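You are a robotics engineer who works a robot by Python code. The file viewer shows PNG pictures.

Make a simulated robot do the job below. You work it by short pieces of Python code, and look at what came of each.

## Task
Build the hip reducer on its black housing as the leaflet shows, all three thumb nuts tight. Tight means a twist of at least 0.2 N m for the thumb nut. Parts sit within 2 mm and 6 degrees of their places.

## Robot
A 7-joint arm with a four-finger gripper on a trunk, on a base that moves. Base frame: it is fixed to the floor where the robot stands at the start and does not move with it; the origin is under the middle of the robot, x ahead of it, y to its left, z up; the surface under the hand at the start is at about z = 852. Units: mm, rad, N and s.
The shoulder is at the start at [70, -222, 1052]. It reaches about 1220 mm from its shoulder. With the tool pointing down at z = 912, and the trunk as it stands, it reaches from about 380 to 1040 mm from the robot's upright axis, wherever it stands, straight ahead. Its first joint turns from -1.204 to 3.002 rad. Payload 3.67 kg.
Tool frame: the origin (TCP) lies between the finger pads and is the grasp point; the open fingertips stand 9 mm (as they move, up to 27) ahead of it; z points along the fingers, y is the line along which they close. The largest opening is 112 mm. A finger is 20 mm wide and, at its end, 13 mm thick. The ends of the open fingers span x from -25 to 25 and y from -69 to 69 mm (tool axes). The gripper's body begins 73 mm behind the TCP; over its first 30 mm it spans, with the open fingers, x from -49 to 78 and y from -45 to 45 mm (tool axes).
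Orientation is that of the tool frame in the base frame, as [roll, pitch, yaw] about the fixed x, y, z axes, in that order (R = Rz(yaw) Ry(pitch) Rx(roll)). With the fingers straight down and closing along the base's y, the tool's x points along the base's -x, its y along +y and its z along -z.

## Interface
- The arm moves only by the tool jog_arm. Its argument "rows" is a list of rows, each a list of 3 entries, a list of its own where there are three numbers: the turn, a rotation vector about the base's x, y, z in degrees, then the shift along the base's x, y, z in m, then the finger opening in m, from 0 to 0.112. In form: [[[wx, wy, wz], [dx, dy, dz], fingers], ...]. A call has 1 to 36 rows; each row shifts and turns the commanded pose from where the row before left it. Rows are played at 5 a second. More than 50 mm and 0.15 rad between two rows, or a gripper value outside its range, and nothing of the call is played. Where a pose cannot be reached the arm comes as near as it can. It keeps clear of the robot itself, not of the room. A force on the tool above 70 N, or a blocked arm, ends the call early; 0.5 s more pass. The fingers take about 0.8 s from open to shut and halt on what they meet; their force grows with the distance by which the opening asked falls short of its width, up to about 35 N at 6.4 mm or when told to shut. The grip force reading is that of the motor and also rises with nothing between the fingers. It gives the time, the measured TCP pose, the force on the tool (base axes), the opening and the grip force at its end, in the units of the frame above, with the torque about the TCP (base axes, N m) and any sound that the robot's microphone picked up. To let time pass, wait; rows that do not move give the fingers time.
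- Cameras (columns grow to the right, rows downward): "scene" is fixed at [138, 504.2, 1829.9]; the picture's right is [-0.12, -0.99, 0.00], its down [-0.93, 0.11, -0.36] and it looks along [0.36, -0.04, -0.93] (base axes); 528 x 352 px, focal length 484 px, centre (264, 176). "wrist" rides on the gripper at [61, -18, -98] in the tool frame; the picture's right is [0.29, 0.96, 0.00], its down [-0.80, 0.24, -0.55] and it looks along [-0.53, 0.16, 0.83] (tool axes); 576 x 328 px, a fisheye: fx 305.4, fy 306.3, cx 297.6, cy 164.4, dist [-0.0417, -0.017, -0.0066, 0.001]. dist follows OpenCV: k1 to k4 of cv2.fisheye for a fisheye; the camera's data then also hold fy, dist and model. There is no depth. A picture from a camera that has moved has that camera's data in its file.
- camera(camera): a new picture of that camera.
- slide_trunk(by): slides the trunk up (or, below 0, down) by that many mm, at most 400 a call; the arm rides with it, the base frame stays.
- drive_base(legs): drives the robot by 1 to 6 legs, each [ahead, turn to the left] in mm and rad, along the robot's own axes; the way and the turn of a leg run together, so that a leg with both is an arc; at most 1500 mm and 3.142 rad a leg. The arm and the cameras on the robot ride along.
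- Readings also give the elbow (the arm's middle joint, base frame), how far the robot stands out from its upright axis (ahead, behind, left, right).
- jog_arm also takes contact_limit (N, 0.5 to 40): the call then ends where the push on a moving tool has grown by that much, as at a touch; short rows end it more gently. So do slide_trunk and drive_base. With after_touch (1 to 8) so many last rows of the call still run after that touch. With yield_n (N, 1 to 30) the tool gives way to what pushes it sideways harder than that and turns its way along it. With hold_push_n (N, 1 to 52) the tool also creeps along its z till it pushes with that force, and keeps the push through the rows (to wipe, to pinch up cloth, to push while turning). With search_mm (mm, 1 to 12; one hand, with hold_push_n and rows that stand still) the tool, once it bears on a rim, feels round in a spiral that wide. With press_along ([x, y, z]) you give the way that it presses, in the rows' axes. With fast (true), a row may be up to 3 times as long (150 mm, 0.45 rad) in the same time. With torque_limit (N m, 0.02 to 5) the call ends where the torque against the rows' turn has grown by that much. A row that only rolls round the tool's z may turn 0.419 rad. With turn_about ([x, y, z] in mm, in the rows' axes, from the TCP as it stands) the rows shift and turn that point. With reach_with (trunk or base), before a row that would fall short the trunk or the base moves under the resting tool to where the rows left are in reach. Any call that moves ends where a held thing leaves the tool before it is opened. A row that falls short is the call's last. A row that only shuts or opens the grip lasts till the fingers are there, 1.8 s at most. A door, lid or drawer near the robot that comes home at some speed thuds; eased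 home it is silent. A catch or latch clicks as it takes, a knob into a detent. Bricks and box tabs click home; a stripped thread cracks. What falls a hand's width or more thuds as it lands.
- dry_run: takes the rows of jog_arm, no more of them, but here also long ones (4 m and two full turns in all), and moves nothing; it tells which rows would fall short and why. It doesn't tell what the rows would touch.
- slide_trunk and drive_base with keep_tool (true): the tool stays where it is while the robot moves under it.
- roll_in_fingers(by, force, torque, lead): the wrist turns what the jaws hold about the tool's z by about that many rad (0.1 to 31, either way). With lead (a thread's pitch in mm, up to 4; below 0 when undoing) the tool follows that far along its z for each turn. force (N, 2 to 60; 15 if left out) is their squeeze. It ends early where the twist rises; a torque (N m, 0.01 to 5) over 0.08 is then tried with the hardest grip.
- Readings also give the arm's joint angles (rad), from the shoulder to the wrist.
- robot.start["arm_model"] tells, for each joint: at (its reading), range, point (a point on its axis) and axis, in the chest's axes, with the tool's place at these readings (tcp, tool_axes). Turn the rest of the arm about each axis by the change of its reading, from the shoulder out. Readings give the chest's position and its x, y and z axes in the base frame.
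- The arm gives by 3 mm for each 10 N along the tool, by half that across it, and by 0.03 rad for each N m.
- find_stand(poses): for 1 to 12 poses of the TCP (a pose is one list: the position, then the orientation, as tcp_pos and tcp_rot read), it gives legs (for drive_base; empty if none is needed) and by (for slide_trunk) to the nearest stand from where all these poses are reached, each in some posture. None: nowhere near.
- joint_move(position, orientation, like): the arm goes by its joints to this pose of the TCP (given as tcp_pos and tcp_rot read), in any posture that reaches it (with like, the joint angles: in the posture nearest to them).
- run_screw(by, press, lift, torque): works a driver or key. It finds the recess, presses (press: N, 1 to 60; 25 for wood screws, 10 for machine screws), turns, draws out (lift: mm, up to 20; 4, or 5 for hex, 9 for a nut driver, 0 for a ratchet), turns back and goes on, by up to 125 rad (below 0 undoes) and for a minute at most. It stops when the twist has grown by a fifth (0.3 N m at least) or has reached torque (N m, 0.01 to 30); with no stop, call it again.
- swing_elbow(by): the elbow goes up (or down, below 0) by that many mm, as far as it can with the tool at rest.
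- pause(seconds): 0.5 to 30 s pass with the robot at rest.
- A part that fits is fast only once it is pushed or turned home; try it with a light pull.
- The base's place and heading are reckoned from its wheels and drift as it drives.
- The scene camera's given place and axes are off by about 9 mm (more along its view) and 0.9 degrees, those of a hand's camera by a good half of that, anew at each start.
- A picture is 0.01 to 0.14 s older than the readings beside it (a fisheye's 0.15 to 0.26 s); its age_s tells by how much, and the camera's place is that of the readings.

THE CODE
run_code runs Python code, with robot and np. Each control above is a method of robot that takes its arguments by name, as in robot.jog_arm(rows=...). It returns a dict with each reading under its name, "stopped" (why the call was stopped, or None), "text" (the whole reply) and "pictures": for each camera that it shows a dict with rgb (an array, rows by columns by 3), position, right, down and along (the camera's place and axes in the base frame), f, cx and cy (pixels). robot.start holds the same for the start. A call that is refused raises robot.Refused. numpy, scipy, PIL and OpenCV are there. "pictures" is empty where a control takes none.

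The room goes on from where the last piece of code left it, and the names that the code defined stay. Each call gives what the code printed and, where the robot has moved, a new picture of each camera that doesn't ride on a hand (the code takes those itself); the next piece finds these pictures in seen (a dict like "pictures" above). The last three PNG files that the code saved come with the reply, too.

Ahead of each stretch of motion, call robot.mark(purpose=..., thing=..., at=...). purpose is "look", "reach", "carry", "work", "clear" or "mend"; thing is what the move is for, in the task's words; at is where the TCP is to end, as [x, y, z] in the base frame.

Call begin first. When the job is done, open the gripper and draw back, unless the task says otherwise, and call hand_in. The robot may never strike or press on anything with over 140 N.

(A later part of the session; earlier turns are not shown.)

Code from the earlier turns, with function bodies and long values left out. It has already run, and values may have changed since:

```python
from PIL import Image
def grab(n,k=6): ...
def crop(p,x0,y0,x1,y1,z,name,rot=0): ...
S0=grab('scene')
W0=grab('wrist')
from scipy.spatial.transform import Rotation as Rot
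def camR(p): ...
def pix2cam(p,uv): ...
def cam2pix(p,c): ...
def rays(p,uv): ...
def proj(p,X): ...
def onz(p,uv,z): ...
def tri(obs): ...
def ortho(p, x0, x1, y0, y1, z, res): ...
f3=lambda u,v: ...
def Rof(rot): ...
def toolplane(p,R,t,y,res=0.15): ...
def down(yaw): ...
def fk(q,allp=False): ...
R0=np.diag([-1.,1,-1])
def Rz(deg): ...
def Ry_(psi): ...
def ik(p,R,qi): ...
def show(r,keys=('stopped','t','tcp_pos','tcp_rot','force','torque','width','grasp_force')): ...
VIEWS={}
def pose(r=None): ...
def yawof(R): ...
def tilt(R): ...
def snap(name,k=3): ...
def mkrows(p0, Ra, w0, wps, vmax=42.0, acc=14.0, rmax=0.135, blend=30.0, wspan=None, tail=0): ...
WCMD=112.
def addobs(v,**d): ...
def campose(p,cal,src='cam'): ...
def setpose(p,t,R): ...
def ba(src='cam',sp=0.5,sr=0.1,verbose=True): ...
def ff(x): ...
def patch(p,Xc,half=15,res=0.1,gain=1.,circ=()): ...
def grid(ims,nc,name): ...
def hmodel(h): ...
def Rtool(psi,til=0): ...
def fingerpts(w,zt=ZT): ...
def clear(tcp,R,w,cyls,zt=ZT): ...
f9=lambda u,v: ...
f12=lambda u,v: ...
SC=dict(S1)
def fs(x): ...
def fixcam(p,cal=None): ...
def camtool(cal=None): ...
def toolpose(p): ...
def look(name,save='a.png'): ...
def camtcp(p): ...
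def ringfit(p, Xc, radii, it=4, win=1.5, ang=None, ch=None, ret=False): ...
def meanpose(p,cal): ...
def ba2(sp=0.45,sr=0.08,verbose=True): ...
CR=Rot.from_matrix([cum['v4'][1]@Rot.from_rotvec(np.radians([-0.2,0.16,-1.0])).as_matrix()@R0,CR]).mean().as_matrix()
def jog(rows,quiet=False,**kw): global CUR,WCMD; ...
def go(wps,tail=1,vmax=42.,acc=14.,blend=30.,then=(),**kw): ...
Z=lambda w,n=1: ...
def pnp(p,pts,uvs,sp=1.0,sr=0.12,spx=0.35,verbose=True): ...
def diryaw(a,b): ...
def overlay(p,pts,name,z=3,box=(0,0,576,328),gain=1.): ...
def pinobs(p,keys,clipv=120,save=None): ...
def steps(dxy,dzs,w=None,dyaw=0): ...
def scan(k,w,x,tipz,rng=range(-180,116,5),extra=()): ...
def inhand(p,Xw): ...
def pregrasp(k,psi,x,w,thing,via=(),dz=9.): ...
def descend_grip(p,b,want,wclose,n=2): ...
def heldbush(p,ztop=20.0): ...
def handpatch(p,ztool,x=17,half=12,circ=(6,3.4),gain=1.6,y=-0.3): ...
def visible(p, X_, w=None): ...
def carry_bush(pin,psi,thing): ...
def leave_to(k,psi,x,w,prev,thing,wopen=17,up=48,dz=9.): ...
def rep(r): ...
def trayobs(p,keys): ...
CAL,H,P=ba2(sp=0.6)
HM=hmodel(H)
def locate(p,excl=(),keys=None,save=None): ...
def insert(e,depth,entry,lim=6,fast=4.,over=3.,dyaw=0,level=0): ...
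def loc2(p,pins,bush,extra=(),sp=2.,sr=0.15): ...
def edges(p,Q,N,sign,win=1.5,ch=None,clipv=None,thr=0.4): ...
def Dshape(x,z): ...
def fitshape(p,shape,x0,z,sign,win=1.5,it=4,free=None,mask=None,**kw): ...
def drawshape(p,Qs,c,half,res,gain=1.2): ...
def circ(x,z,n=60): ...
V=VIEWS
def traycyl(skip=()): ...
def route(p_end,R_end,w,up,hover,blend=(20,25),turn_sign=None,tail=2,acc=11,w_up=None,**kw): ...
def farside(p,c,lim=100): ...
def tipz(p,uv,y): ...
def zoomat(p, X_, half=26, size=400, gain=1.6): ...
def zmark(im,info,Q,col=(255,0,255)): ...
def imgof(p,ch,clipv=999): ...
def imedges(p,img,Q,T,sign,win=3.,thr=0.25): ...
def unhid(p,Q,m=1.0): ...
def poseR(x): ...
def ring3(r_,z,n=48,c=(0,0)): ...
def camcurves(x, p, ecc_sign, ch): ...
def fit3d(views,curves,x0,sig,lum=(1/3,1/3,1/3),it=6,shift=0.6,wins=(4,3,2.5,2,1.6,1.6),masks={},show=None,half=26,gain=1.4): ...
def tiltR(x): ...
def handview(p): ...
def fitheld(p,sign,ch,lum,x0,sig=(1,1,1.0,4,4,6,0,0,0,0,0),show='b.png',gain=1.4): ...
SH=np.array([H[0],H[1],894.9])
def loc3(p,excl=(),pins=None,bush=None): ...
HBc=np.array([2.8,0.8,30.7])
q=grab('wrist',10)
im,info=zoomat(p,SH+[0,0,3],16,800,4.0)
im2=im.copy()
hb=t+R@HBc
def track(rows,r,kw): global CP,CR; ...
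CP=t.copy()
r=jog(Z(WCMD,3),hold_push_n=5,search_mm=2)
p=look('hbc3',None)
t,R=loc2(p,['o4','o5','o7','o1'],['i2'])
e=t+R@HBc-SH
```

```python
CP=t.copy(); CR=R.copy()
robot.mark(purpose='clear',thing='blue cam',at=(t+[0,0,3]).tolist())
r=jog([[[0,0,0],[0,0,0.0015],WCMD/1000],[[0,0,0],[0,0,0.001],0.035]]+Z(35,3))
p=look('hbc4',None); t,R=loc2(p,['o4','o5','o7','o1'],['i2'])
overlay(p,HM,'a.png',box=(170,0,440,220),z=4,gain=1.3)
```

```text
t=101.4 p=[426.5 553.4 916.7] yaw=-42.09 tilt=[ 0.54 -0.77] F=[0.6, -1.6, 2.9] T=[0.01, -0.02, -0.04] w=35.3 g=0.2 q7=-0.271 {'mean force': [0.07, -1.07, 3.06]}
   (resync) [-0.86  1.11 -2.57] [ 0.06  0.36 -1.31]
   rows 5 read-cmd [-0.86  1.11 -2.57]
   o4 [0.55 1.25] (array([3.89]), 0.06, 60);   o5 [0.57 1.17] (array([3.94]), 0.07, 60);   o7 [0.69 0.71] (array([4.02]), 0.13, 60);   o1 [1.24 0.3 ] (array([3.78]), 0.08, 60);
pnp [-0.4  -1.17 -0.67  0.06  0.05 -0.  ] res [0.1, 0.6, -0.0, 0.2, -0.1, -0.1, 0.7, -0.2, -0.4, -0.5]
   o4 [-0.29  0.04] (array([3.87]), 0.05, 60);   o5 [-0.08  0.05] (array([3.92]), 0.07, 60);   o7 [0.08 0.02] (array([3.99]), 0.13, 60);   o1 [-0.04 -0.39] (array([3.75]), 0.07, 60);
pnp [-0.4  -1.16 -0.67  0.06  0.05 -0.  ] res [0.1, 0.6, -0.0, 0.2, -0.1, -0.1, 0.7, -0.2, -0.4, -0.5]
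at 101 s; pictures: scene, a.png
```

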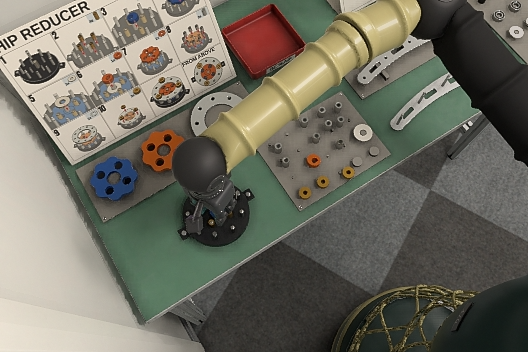

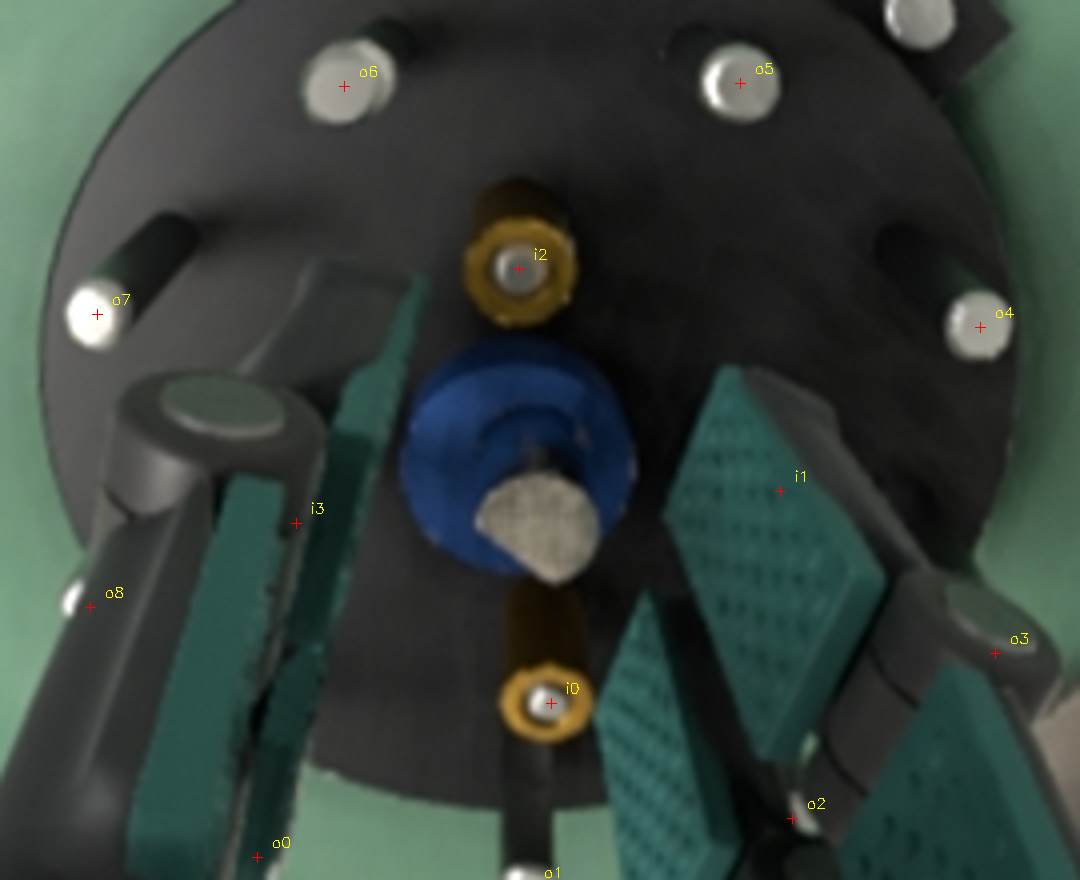

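```python
u0=np.array([np.cos(np.radians(H[2])),np.sin(np.radians(H[2])),0])
def camouter(x,p): return camcurves(x,p,1,'blue')[1:]
xx=fit3d([p],camouter,[SH[0],SH[1],876.5,0,0,H[2],3,7.1,4.2,14.7,9.7],[.2,.2,5,0,0,0,0,0,0,0,0],shift=.01,show='b.png')
S2=grab('scene'); setpose(S2,SC['position'],camR(SC))
S0c=dict(S0); setpose(S0c,SC['position'],camR(SC))
Image.fromarray(np.vstack([np.hstack([ortho(q,470,700,460,830,867,0.5) for q in (S2,V['h1'])]),np.hstack([ortho(q,470,700,460,830,867,0.5) for q in (V['v2'],V['hbc'])])])).save('a.png')
```

```text
fit [423.6  556.33 881.43   0.     0.   -66.05   3.     7.1    4.2   14.7    9.7 ] med 0.28 n 46 shift [ 0. -0.]
at 101 s; pictures: b.png, a.png
```

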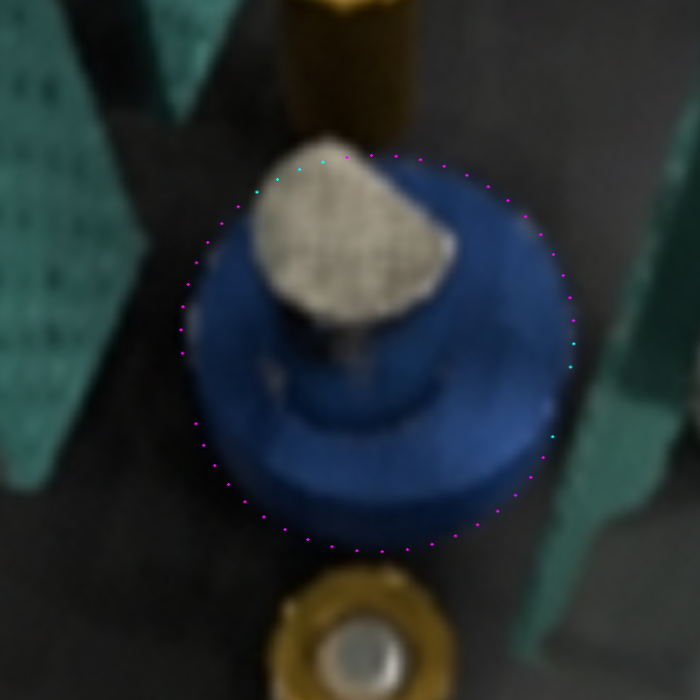

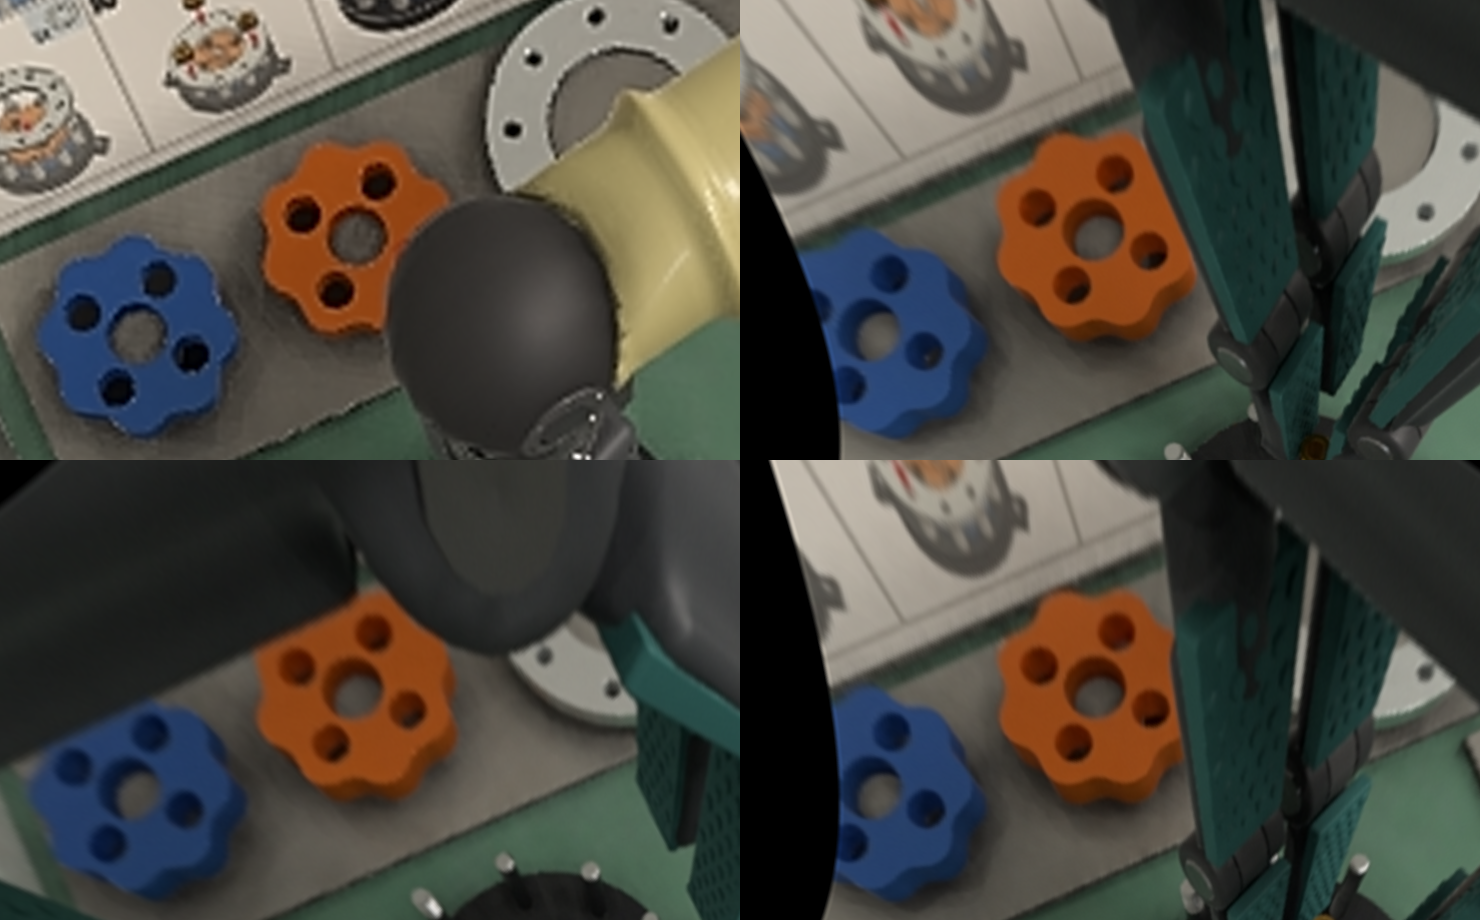

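```python
xx=fit3d([p],camouter,[SH[0],SH[1],876.5,0,0,H[2],3,7.1,4.2,14.7,9.7],[0,0,5,0,0,0,0,0,0,.5,0],shift=.01)
def cyc(off=0.3,n=160,Rr=55.,r_=8.,e=3.,N=9):
    t_=np.linspace(0,2*np.pi,n,endpoint=False)
    c=np.stack([Rr*np.cos(t_)-e*np.cos(N*t_),Rr*np.sin(t_)-e*np.sin(N*t_)],1); T=np.stack([-Rr*np.sin(t_)+e*N*np.sin(N*t_),Rr*np.cos(t_)-e*N*np.cos(N*t_)],1); T/=np.linalg.norm(T,axis=1)[:,None]
    Nn=np.stack([T[:,1],-T[:,0]],1); Q=c-(r_+off)*Nn
    return np.c_[Q,np.zeros(n)],np.c_[T,np.zeros(n)]
def disccurves(x,p,col):
    # x: centre top, tilt, hole direction, centre r, hole r, hole circle, profile offset, thickness, lobe phase
    R=poseR(x); c=x[:3]; cv=R.T@(p['position']-c); out=[]
    Q,T=cyc(x[9]); Rp=Rz(x[11]); Q=Q@Rp.T; T=T@Rp.T; N=np.stack([T[:,1],-T[:,0],0*T[:,0]],1); s_=((cv-Q)*N).sum(1)/np.linalg.norm((cv-Q)[:,:2],axis=1)
    out.append((Q@R.T+c,T@R.T,-1,col,s_<-0.25)); out.append(((Q-[0,0,x[10]])@R.T+c,T@R.T,-1,col,s_>0.5))
    for cc_,r_,n in [((0,0),x[6],40)]+[((x[8]*np.cos(a),x[8]*np.sin(a)),x[7],24) for a in np.arange(4)*np.pi/2]:
        Q,T=ring3(r_,0,n,cc_); out.append((Q@R.T+c,T@R.T,1,'lum',np.ones(n,bool)))
    return out
xd_o=fit3d([V['h1'],V['hbc'],V['v2'],S0c],lambda x,p:disccurves(x,p,'orange'),[581.5,651.5,867,0,0,-21,15.2,9.2,29,.3,10,22.5],[3,3,4,2,2,5,.5,.5,.3,.5,.5,3],lum=(1,0,0),show='a.png',half=58,gain=1.2)
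xd_b=fit3d([V['h1'],V['hbc'],V['v2'],S0c],lambda x,p:disccurves(x,p,'blue'),[532.5,761,867,0,0,-21,15.2,9.2,29,.3,10,0],[3,3,4,2,2,5,.5,.5,.3,.5,.5,3],lum=(0,0,1),show='b.png',half=58,gain=1.6)
```

```text
fit [426.65 554.9  874.21   0.     0.   -66.05   3.     7.1    4.2   15.58   9.7 ] med 0.17 n 45 shift [ 0. -0.]
fit [579.12 650.14 872.79   0.19  -0.12 -20.98  14.88   8.98  28.72   0.88   9.57  22.31] med 0.13 n 955 shift [-0.08  0.19  0.01 -0.19 -0.42  0.28 -0.42 -0.15]
fit [531.44 759.7  871.92   0.37  -0.46 -21.02  14.97   9.07  28.78   1.     9.34  -0.18] med 0.14 n 735 shift [ 0.05  0.08 -0.11 -0.02 -0.06  0.35 -0.39  0.08]
at 101 s; pictures: a.png, b.png
```

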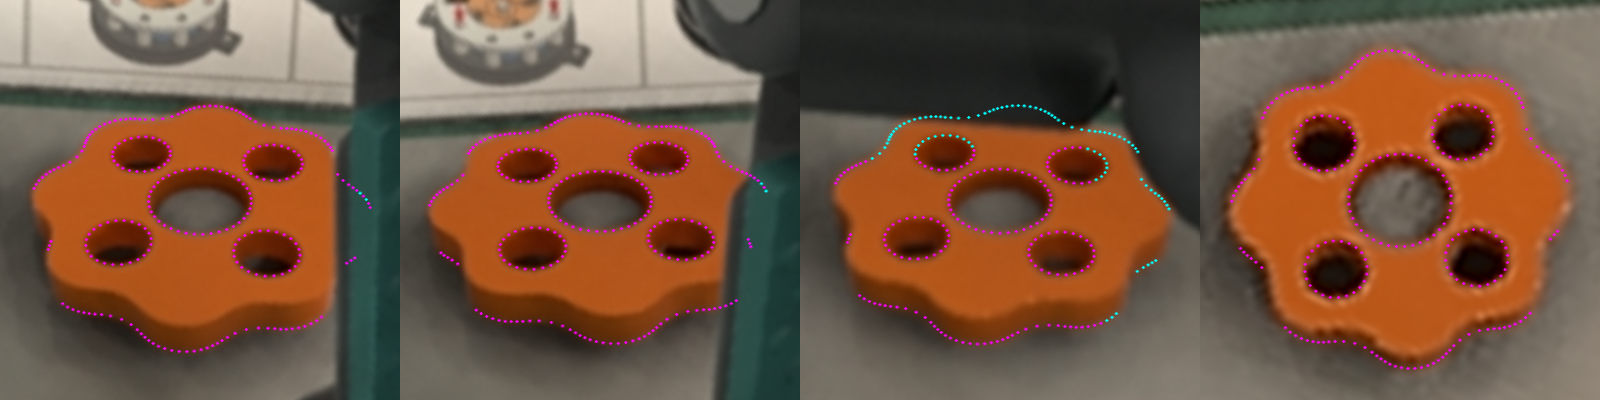

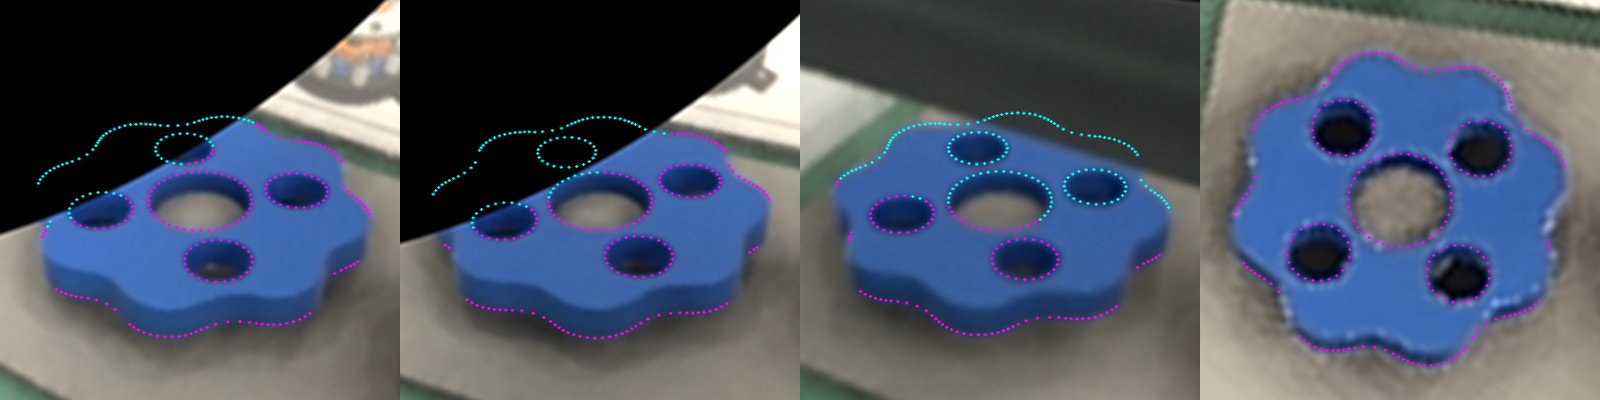

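```python
nn=np.array([np.cos(np.radians(24)),np.sin(np.radians(24)),0]); tt=np.array([-nn[1],nn[0],0])
NT=lambda X_:np.round([X_@nn,X_@tt,X_[2]],1)
print('blue',NT(xd_b[:3]),'orange',NT(xd_o[:3]),'housing',NT(SH))
print('table left edge',[NT(onz(SC,f3(*u),852)[0]) for u in ((437,968),(280,665),(175,470))],[NT(onz(V['v2'],f3(*u),852)[0]) for u in ((1587,232),(1445,510))],[NT(onz(V['v1'],f3(*u),852)[0]) for u in ((1500,50),(1462,480))])
# leaflet corners / marks seen in scene and first wrist view
print('leaflet bottom',[NT(onz(SC,f3(*u),853)[0]) for u in ((218,494),(709,228))])
W0c=dict(W0)
for nm,a,b_ in (('from-above hub',(100+868/8,575/8),f3(856,724)),('assembled hub',(100+540/8,713/8),f3(1036,722))):
    print(nm,NT(tri([(SC,a),(V['v1'],b_)])[0]))
print('hub h0',NT(tri([(V['h0'],f3(130,710)),(V['v1'],f3(856,724))])[0]))
def azim(p,uvs): return [(round(float(np.degrees(np.arctan2(d@tt,d@nn))),1),round(float(np.degrees(np.arcsin(d[2]))),1)) for d in rays(p,[f3(*u) for u in uvs])]
print(NT(SC['position']),azim(SC,[(0,893),(420,975)]),azim(SC,[(0,990),(330,1050)]))
print(NT(V['h3']['position']),azim(V['h3'],[(275,525),(5,885)]),azim(V['h3'],[(375,530),(150,960)]),azim(V['h3'],[(240,520),(60,770)]))
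print(NT(V['v2']['position']),azim(V['v2'],[(1480,130),(1725,290)]),azim(V['v2'],[(1450,10),(1720,115)]))
crop(S0,0,0,200,352,4,'a.png')
```

```text
blue [794.5 477.9 871.9] orange [793.5 358.4 872.8] housing [615.5 333.4 894.9]
table left edge [array([500.1, 561.8, 852. ]), array([738.7, 559.7, 852. ]), array([913.2, 560.6, 852. ])] [array([503.5, 557.2, 852. ]), array([621.4, 559.5, 852. ])] [array([560.9, 560. , 852. ]), array([818.9, 561.8, 852. ])]
leaflet bottom [array([878.5, 541.9, 853. ]), array([877.9, 124.9, 853. ])]
from-above hub [893.1 184.2 900. ]
assembled hub [899.2 283.2 907.7]
hub h0 [902.6 181.9 891.8]
[ 331.3  400.2 1835.7] [(46.3, -61.7), (45.4, -76.1)] [(52.8, -62.6), (56.4, -73.5)]
[ 642.   359.7 1033.8] [(127.9, -39.0), (123.8, -6.6)] [(135.0, -43.1), (134.9, -10.7)] [(125.4, -37.6), (124.5, -16.7)]
[ 528.9  316.4 1085.7] [(99.9, -52.5), (98.7, -33.7)] [(111.5, -55.3), (111.0, -36.2)]
at 101 s; pictures: a.png
```

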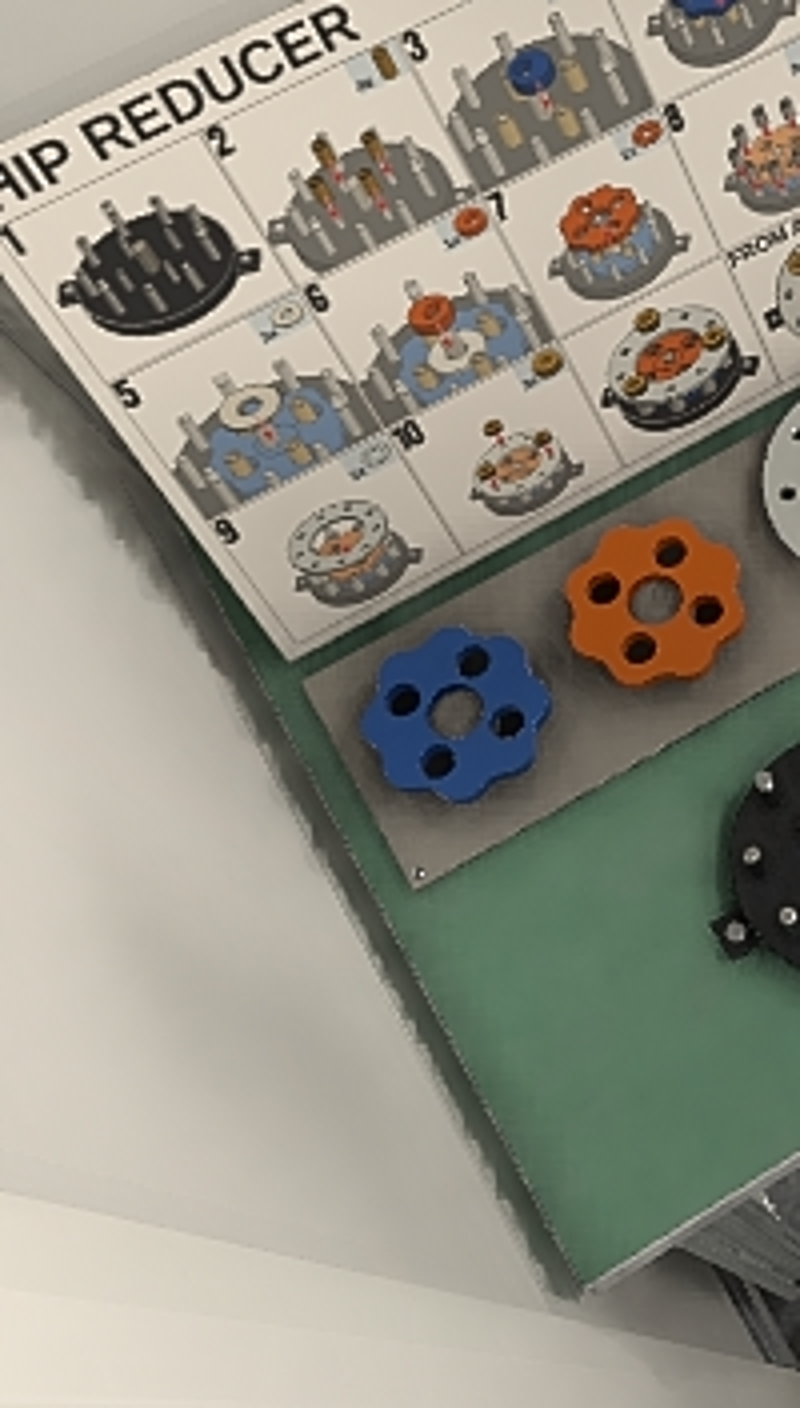

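```python
Qc,_=cyc(0.5,1440); i=np.argmax(Qc[:,0]); print('4-lobe width',2*Qc[i,0],'contact u',Qc[i,1],'max dia',2*np.linalg.norm(Qc,axis=1).max())
def ztip(w): return 27.1-(78-np.sqrt(78**2-((w-12)/2)**2))
print([round(ztip(w),1) for w in (12,33,92,99,104,112)])
R=Rtool(24); tg=xd_b[:3]+[0,0,12]-R@[6.55,0,ztip(103)]
print(robot.dry_run(rows=[[np.degrees(Rot.from_matrix(R@CR.T).as_rotvec()).tolist(),((tg+[0,0,40]-CP)/1000).tolist(),0.1],[[0,0,0],[0,0,-0.06],0.1]])['text'])
```

```text
4-lobe width 93.59453018593207 contact u 13.679811394639518 max dia 99.00000000000001
[np.float64(27.1), np.float64(26.4), np.float64(16.1), np.float64(13.8), np.float64(12.1), np.float64(9.0)]
every row is in reach
at 101 s; pictures: scene
```

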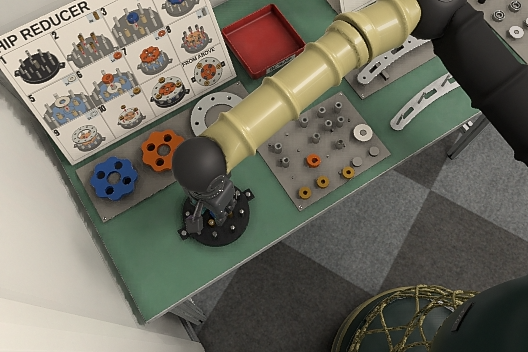

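```python
CP=t-[0,0,0.8]; CR=pose()[1]
robot.mark(purpose='reach',thing='blue disc',at=(tg-[0,0,16]).tolist())
r=route(tg,Rtool(24),103,36,36,blend=(16,22))
p=look('pbd')
x2=fit3d([p],lambda x,p:disccurves(x,p,'blue'),np.r_[xd_b[:3],0,0,-21,15.15,9.2,29,.6,9.6,0],[3,3,3,.3,.3,3,.3,.3,0,.5,.3,0],lum=(0,0,1),show='b.png',half=58,gain=1.6,shift=.01)
print(inhand(p,x2[:3]),x2[5]-yawof(toolpose(p)[1]))
```

```text
t=104.8 p=[538.2 764.2 897.7] yaw=23.70 tilt=[0.35 0.19] F=[-0.4, 0.5, -0.2] T=[0.02, 0.04, 0.03] w=103.3 g=0.0 q7=-1.902 {'mean force': [-0.04, -0.02, -0.35]}
   rows 16 read-cmd [0.78 1.84 1.33]
fit [531.89 761.91 872.25   0.16   0.   -21.05  15.34   9.41  29.     0.8    9.29   0.  ] med 0.12 n 273 shift [0. 0.]
[ 6.68  0.28 25.31] -44.83768494099445
at 105 s; pictures: scene, a.png, b.png
```

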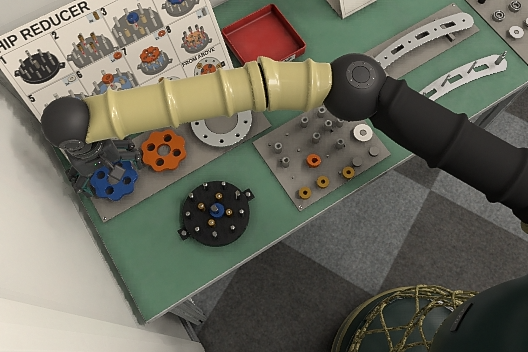

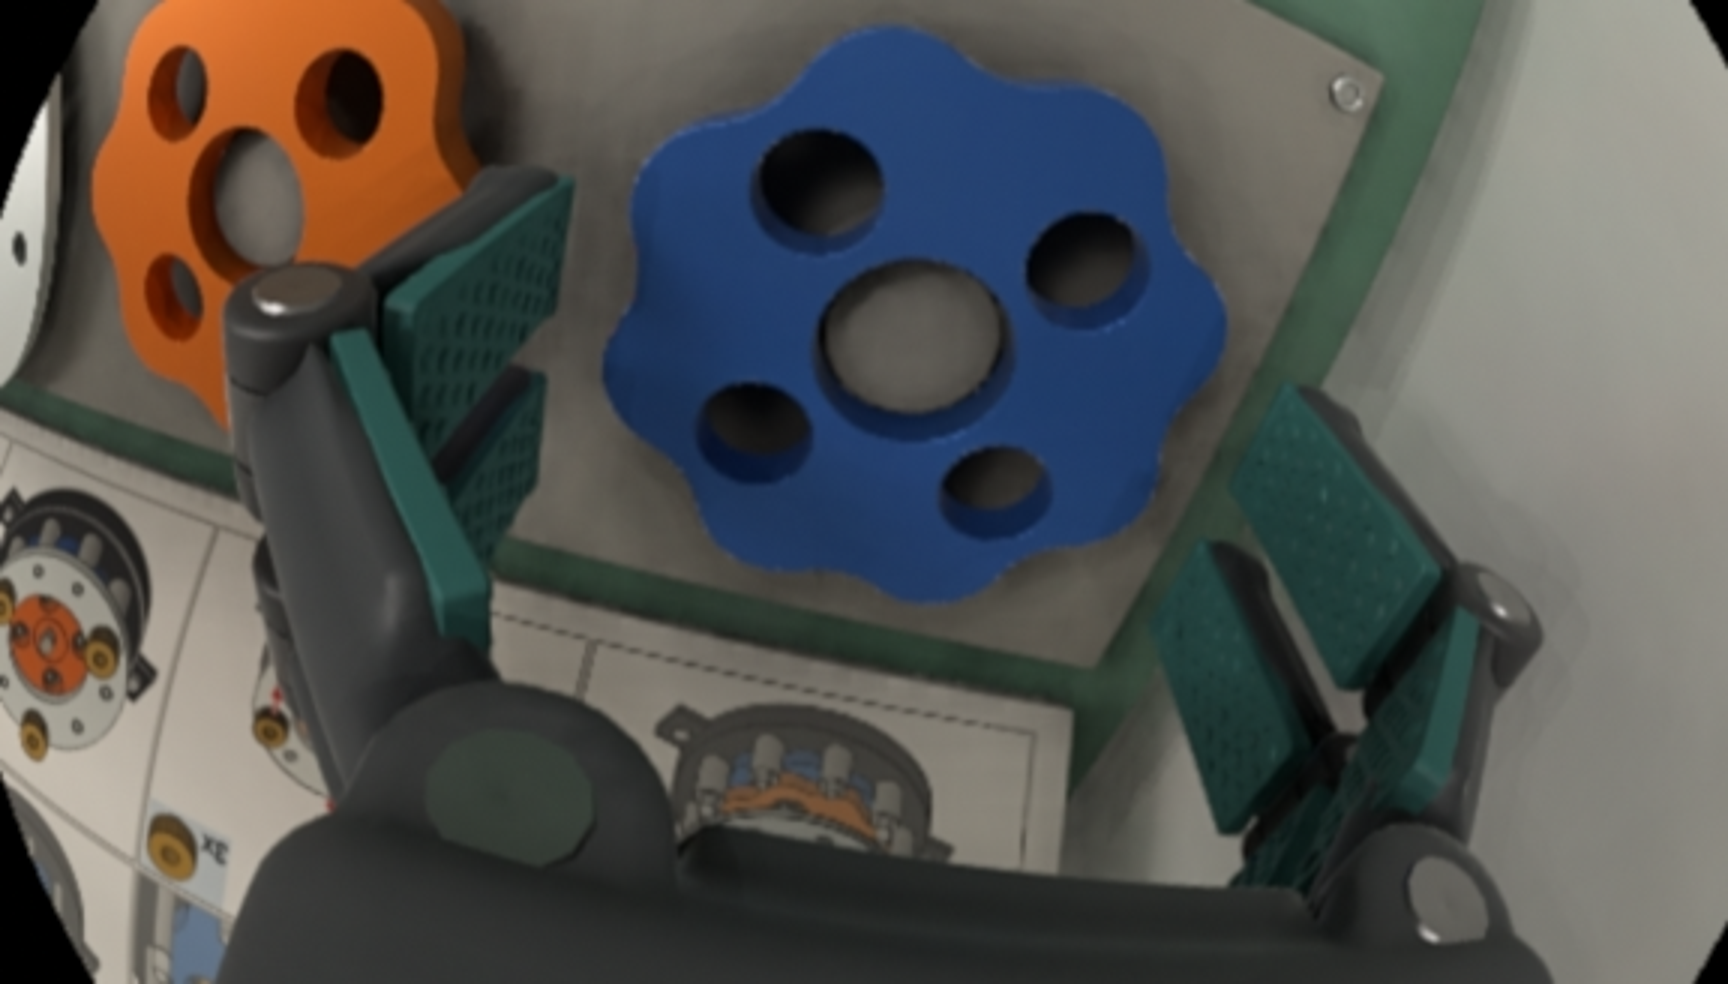

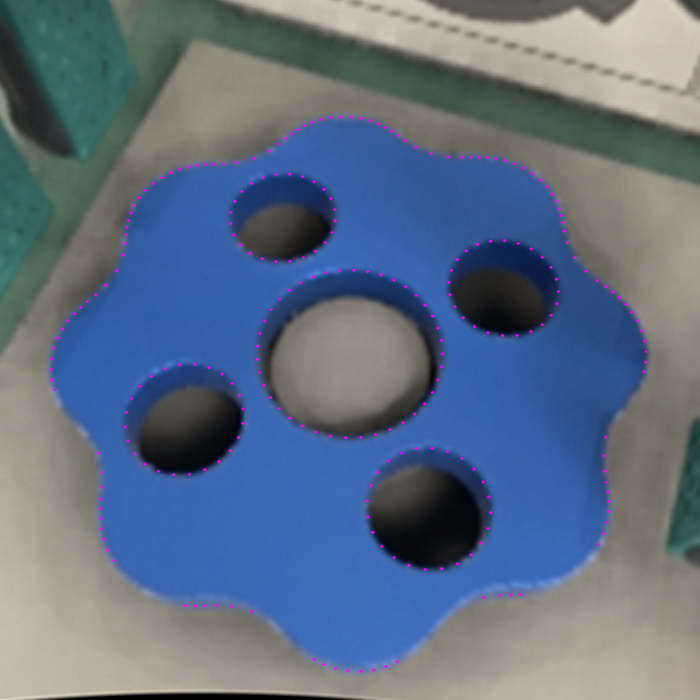

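```python
t,R=toolpose(p); CP=0.5*(CP+t)
d=R@(inhand(p,x2[:3])-[6.55,0,8.6])
r=go([(CP+d,Rz(0.15)@CR,None)],acc=5,tail=1,then=Z(88,2))
p=look('gbd')
def helddisc(p,col,lum,ph,x0,show='b.png',sig=(2,2,2,1.5,1.5,2,0,0,0,0,0,0),gain=1.6):
    x=fit3d([handview(p)],lambda x,p:disccurves(x,p,col),np.r_[x0,15.34,9.4,29,.8,9.5,ph],sig,lum=lum,show=show,half=58,gain=gain,shift=.01)
    print('  top centre in tool',R0@x[:3]); return x
xh=helddisc(p,'blue',(0,0,1),0,[-6.55,0,-8.6,0,0,-45])
```

```text
t=106.5 p=[538.  763.2 880.9] yaw=24.38 tilt=[0.22 0.2 ] F=[-0.1, 0.9, 0.9] T=[0.03, -0.02, -0.05] w=93.5 g=27.8 q7=-1.906 {'mean force': [-0.1, 0.31, 0.55]}
   rows 7 read-cmd [ 0.38 -0.51  0.53]
fit [ -6.32   0.    -9.34  -0.53   0.47 -45.02  15.34   9.4   29.     0.8    9.5    0.  ] med 0.17 n 258 shift [-0.  0.]
  top centre in tool [6.32 0.   9.34]
at 107 s; pictures: scene, a.png, b.png
```

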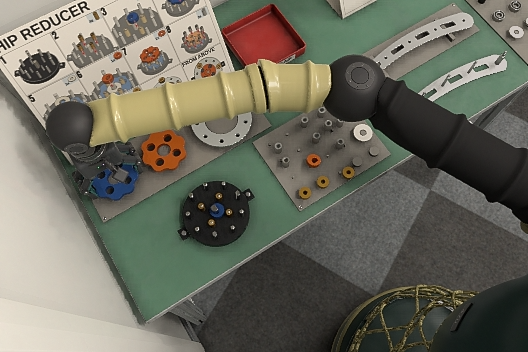

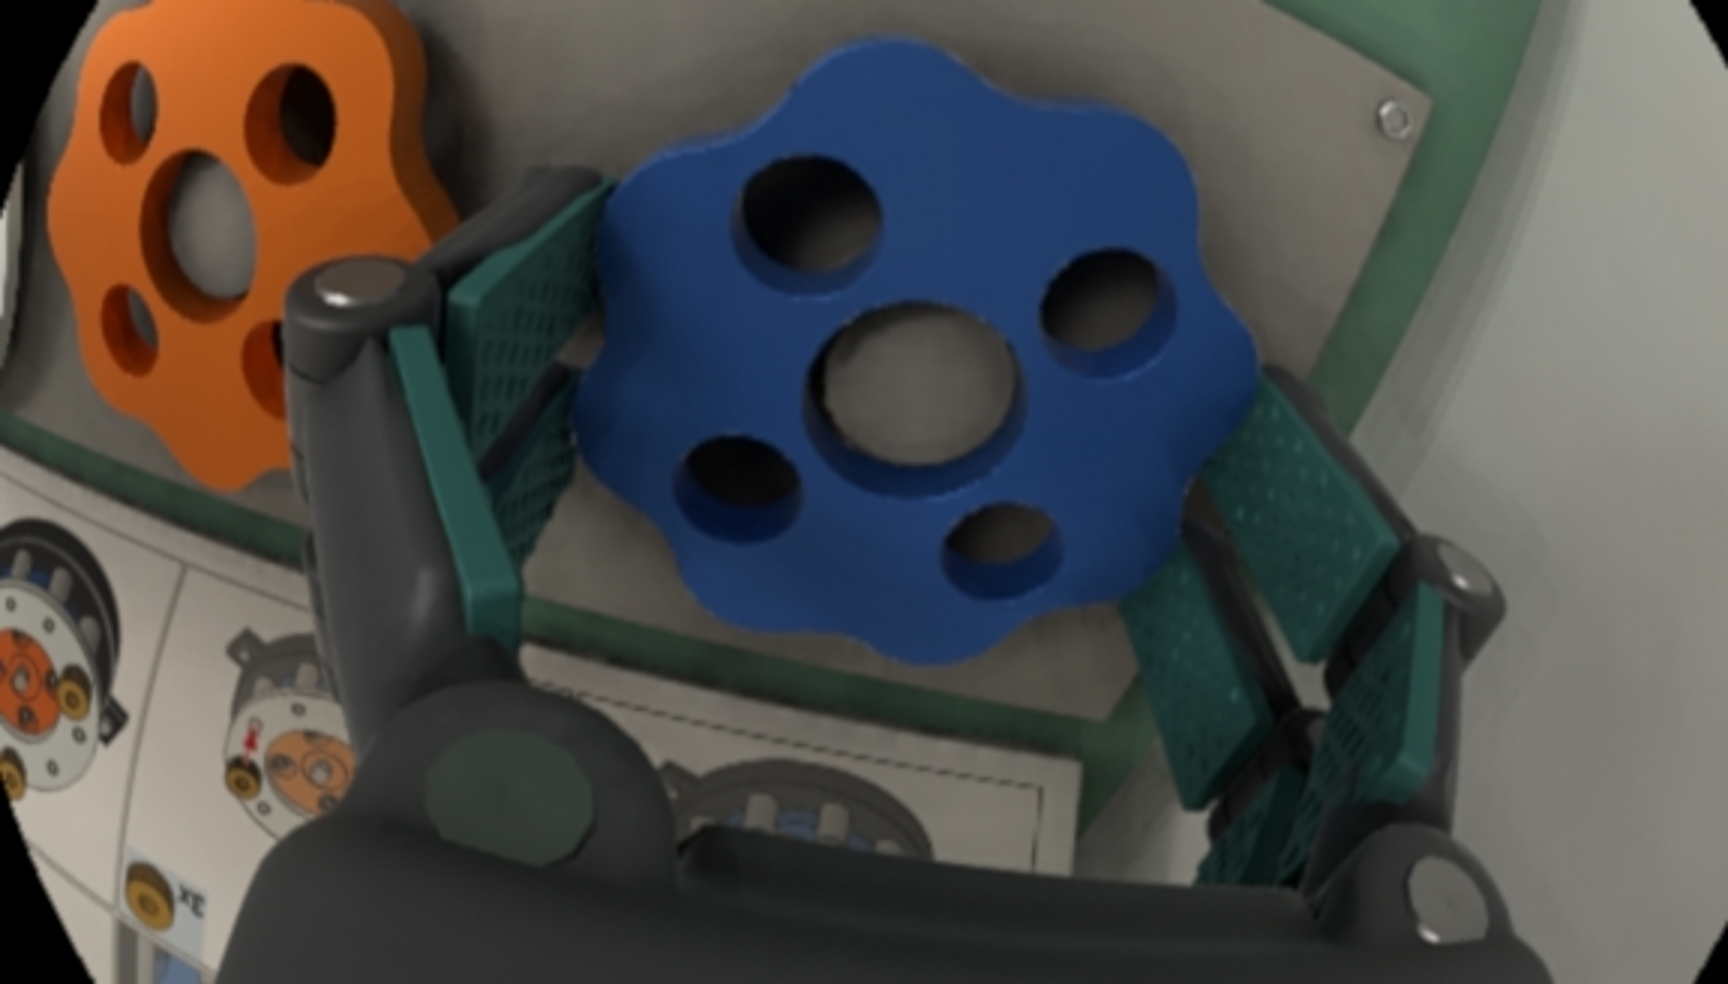

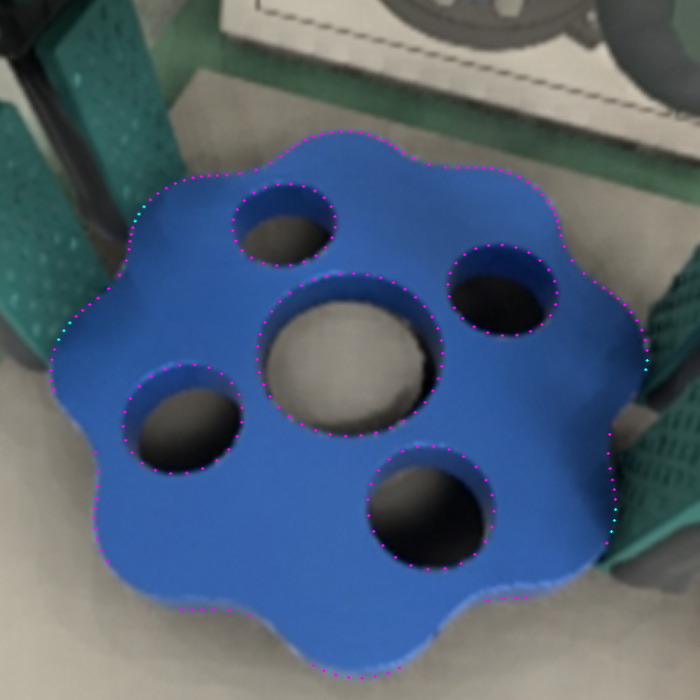

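```python
HD=np.array([6.35,0,19.1]); DB=np.r_[SH[:2],0]+3*u0
R=Rtool(H[2]); tg=DB+[0,0,901]-R@HD
robot.mark(purpose='carry',thing='blue disc',at=(tg-[0,0,35]).tolist())
r=go([(CP+[0,0,40],CR,None),(CP+[-14,-32,66],Rtool(14),None),(tg+[0,0,28],R,None),(tg,R,None)],acc=10,blend=[20,20,12],tail=2)
p=look('hbd',None); overlay(p,HM,'a.png')
xh=helddisc(p,'blue',(0,0,1),0,[-6.35,0,-9.3,0,0,-45])
```

```text
t=110.8 p=[430.4 547.5 919.4] yaw=-65.75 tilt=[ 0.06 -0.22] F=[0.1, 1.4, -0.7] T=[0.0, -0.01, 0.0] w=93.5 g=27.4 q7=0.138 {'mean force': [-0.11, -0.03, -1.09]}
   rows 20 read-cmd [-0.04  1.14 -0.7 ]
fit [ -6.28  -0.07  -9.27  -0.77   0.49 -45.16  15.34   9.4   29.     0.8    9.5    0.  ] med 0.2 n 260 shift [-0.  0.]
  top centre in tool [ 6.28 -0.07  9.27]
at 111 s; pictures: scene, a.png, b.png
```

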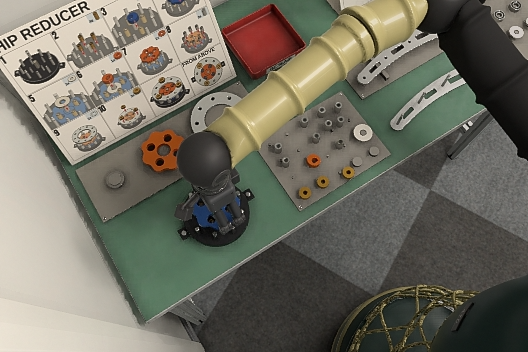

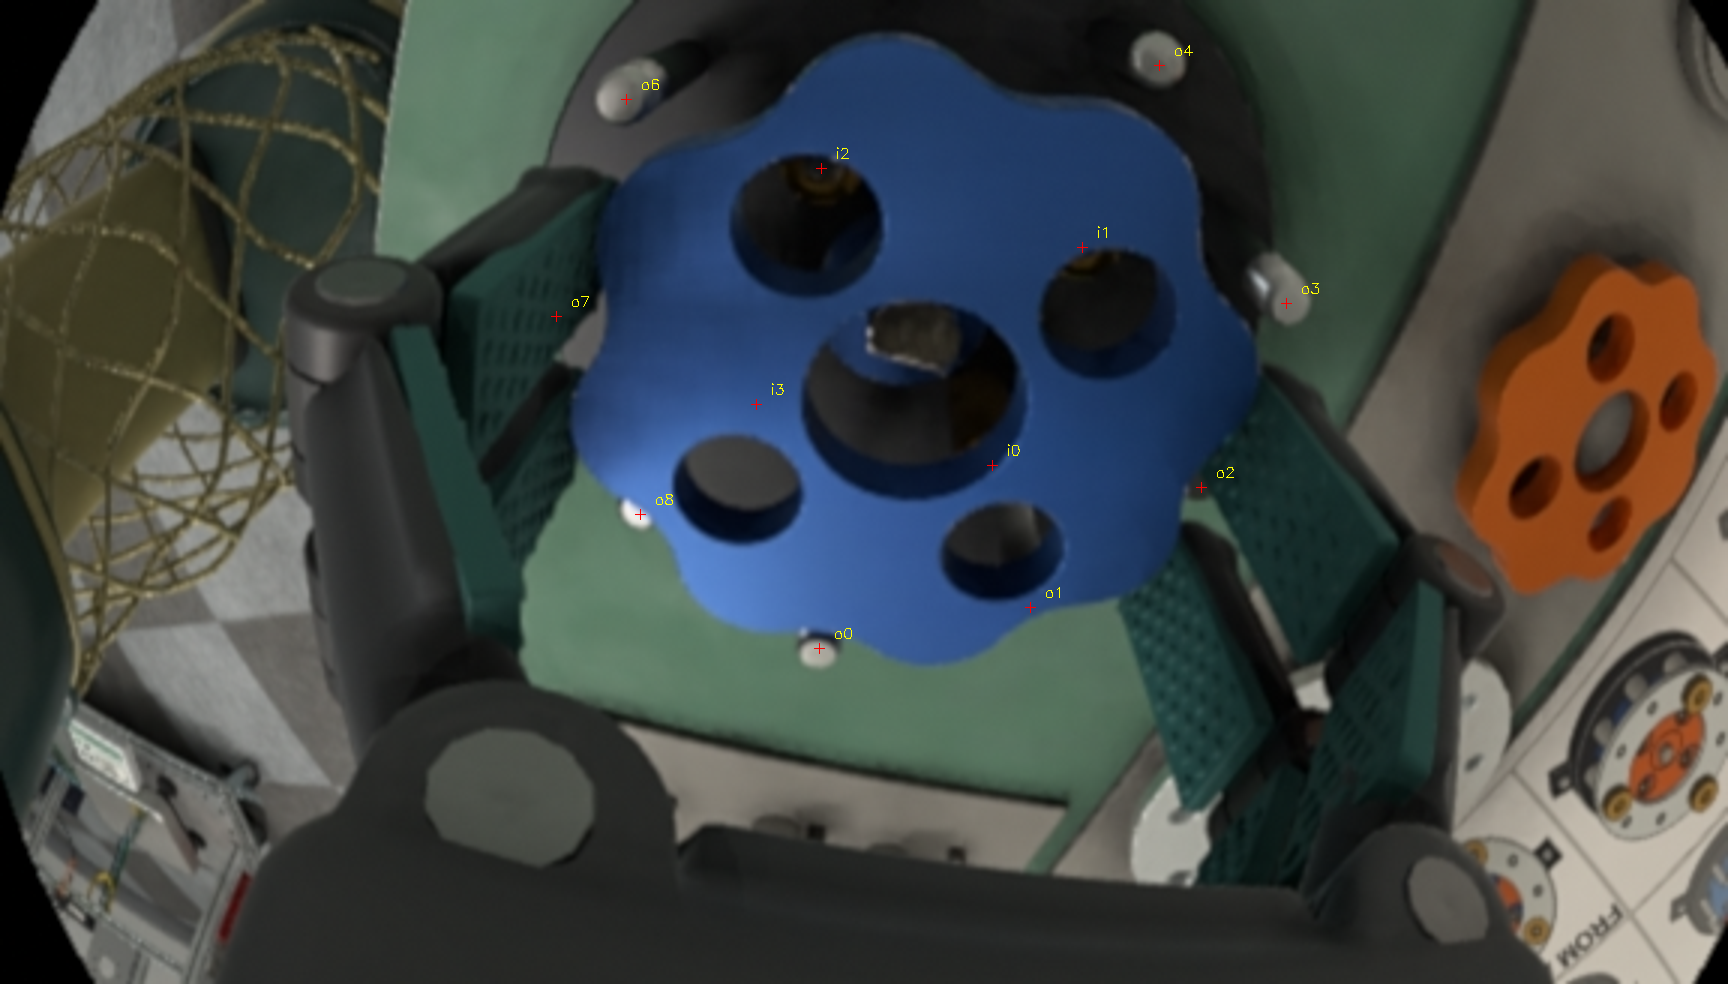

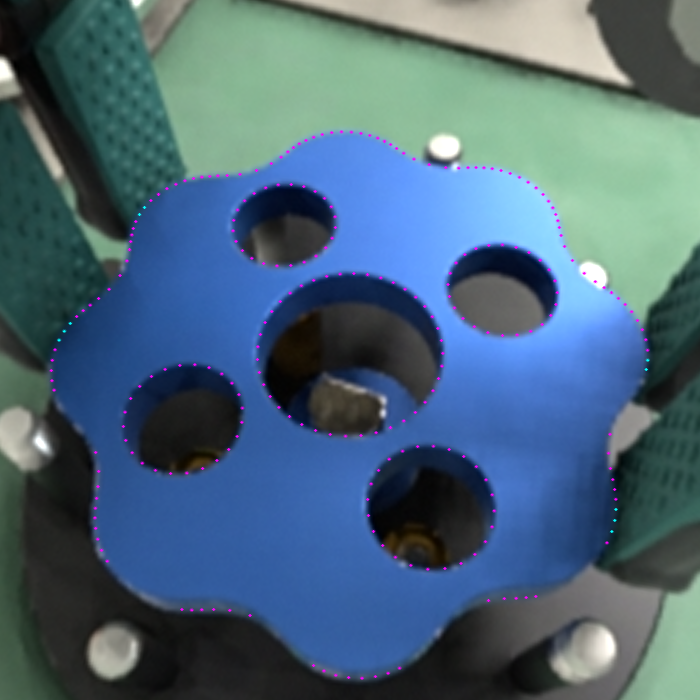

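```python
def topobs(p,X0,r_=3.9,lim=105,ch=(1,0,0),clipv=130,win=2.):
    x,e_,n_=fitshape(p,circ,[X0[0],X0[1],r_],X0[2],-1,win=win,ch=ch,clipv=clipv,mask=lambda Q:farside(p,Q.mean(0),lim)(Q),free=[0,1])
    return proj(p,np.r_[x[:2],X0[2]])[0],e_,n_
for k,vs in (('o0',('v2','h1','h1b','h3')),('o3',('v2','h1','h1b')),('o6',('v2','h2','hbc','hbc2','hbc4'))):
    ob=[]
    for v in vs:
        if v=='h1b': loc2(V[v],['o8'],['i1'],extra=[(HM['i3'],pinobs(V[v],['i3'])['i3'])])
        ob.append((V[v],topobs(V[v],np.r_[HM[k][:2],905.3])[0]))
    X_,e_=tri(ob); print(k,X_-np.r_[HM[k][:2],0],e_)
```

```text
i3 [-0.35  0.54] (array([2.91]), 0.12, 60);
   o8 [-0.13  0.48] (array([3.99]), 0.09, 60);
pnp [ 0.14 -0.56 -0.16 -0.01 -0.01  0.05] res [0.0, -0.2, 0.1, -0.2, -0.1, 0.5]
   o8 [ 0.06 -0.03] (array([3.98]), 0.09, 60);
pnp [ 0.14 -0.56 -0.16 -0.01 -0.01  0.05] res [0.0, -0.2, 0.1, -0.2, -0.1, 0.5]
o0 [ -0.44   0.07 905.86] [array([-0. , -0.3]), array([0.7, 0.7]), array([-0.4,  0.3]), array([-0.5,  0.4])]
   i3 [-0.19  0.09] (array([2.9]), 0.12, 60);
   o8 [-0.13  0.48] (array([3.99]), 0.09, 60);
pnp [ 0.14 -0.56 -0.16 -0.01 -0.01  0.05] res [0.0, -0.2, 0.1, -0.2, -0.1, 0.5]
   o8 [ 0.06 -0.03] (array([3.98]), 0.09, 60);
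pnp [ 0.14 -0.56 -0.16 -0.01 -0.01  0.05] res [0.0, -0.2, 0.1, -0.2, -0.1, 0.5]
o3 [ -1.33  -1.11 907.64] [array([ 0., -0.]), array([ 0.1, -0.1]), array([-0.1,  0.2])]
o6 [  0.08   0.32 904.03] [array([-0.2,  0.1]), array([ 0.1, -0.5]), array([-0.4,  0.1]), array([-0.1, -0.7]), array([-0.1,  0.4])]
at 111 s; pictures: none, as the robot has not moved
```

```python
ST={k:np.r_[HM[k][:2],905.4] for k in ('o0','o3','o6')}
def loc4(p,pins,studs,bush=(),save=None,sp=1.5):
    fixcam(p)
    for it in range(2):
        ex=[(ST[k],topobs(p,ST[k])[0]) for k in studs]
        oo=pinobs(p,pins); pts=[HM[k] for k in oo for i in range(2)]+[a for a,b_ in ex]; uv=[oo[k] for k in oo for i in range(2)]+[b_ for a,b_ in ex]
        for k in bush:
            X0=np.r_[HM[k][:2],888.3]; res=ringfit(p,X0,[(5.9,-1)],ch=[1,0,-1],win=2.2); pts.append(X0); uv.append(proj(p,res[0])[0])
        fixcam(p); pnp(p,pts,uv,sp=sp,sr=.12,verbose=it==1)
    if save: grid([patch(p,X_,9,.06,1.3,(4,)) for X_ in [HM[k] for k in pins]+[ST[k] for k in studs]],len(pins)+len(studs),save)
    return toolpose(p)
t,R=loc4(p,['o4'],['o0','o3','o6'],save='b.png')
HD=np.array([6.3,0,19.1]); e=t+R@HD-DB; print('e',e,'in tool',R.T@np.r_[e[:2],0],t,CP,yawof(R),tilt(R))
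print('pins in tool',inhand(p,HM['o2']),inhand(p,HM['o7']))
im,info=zoomat(p,SH,20,700,2.5); zmark(im,info,Dshape([SH[0],SH[1],H[2],7,4],894.9)[0],(0,255,0)); Image.fromarray(im).save('a.png')
```

```text
o4 [-0.81  0.69] (array([3.79]), 0.11, 60);
   o4 [-0.05  0.15] (array([3.8]), 0.1, 60);
pnp [ 0.71 -0.74  0.16  0.08  0.    0.01] res [-0.2, 0.3, -0.2, 0.3, 0.7, -0.9, 0.7, 0.2, -1.1, -0.4]
e [  0.79   0.1  900.11] in tool [-0.24  0.76  0.  ] [431.23 546.57 919.23] [430.44 546.53 920.  ] -65.73179701213957 [ 0.06 -0.18]
pins in tool [-0.29 53.31 23.48] [  0.31 -54.91  23.51]
at 111 s; pictures: b.png, a.png
```

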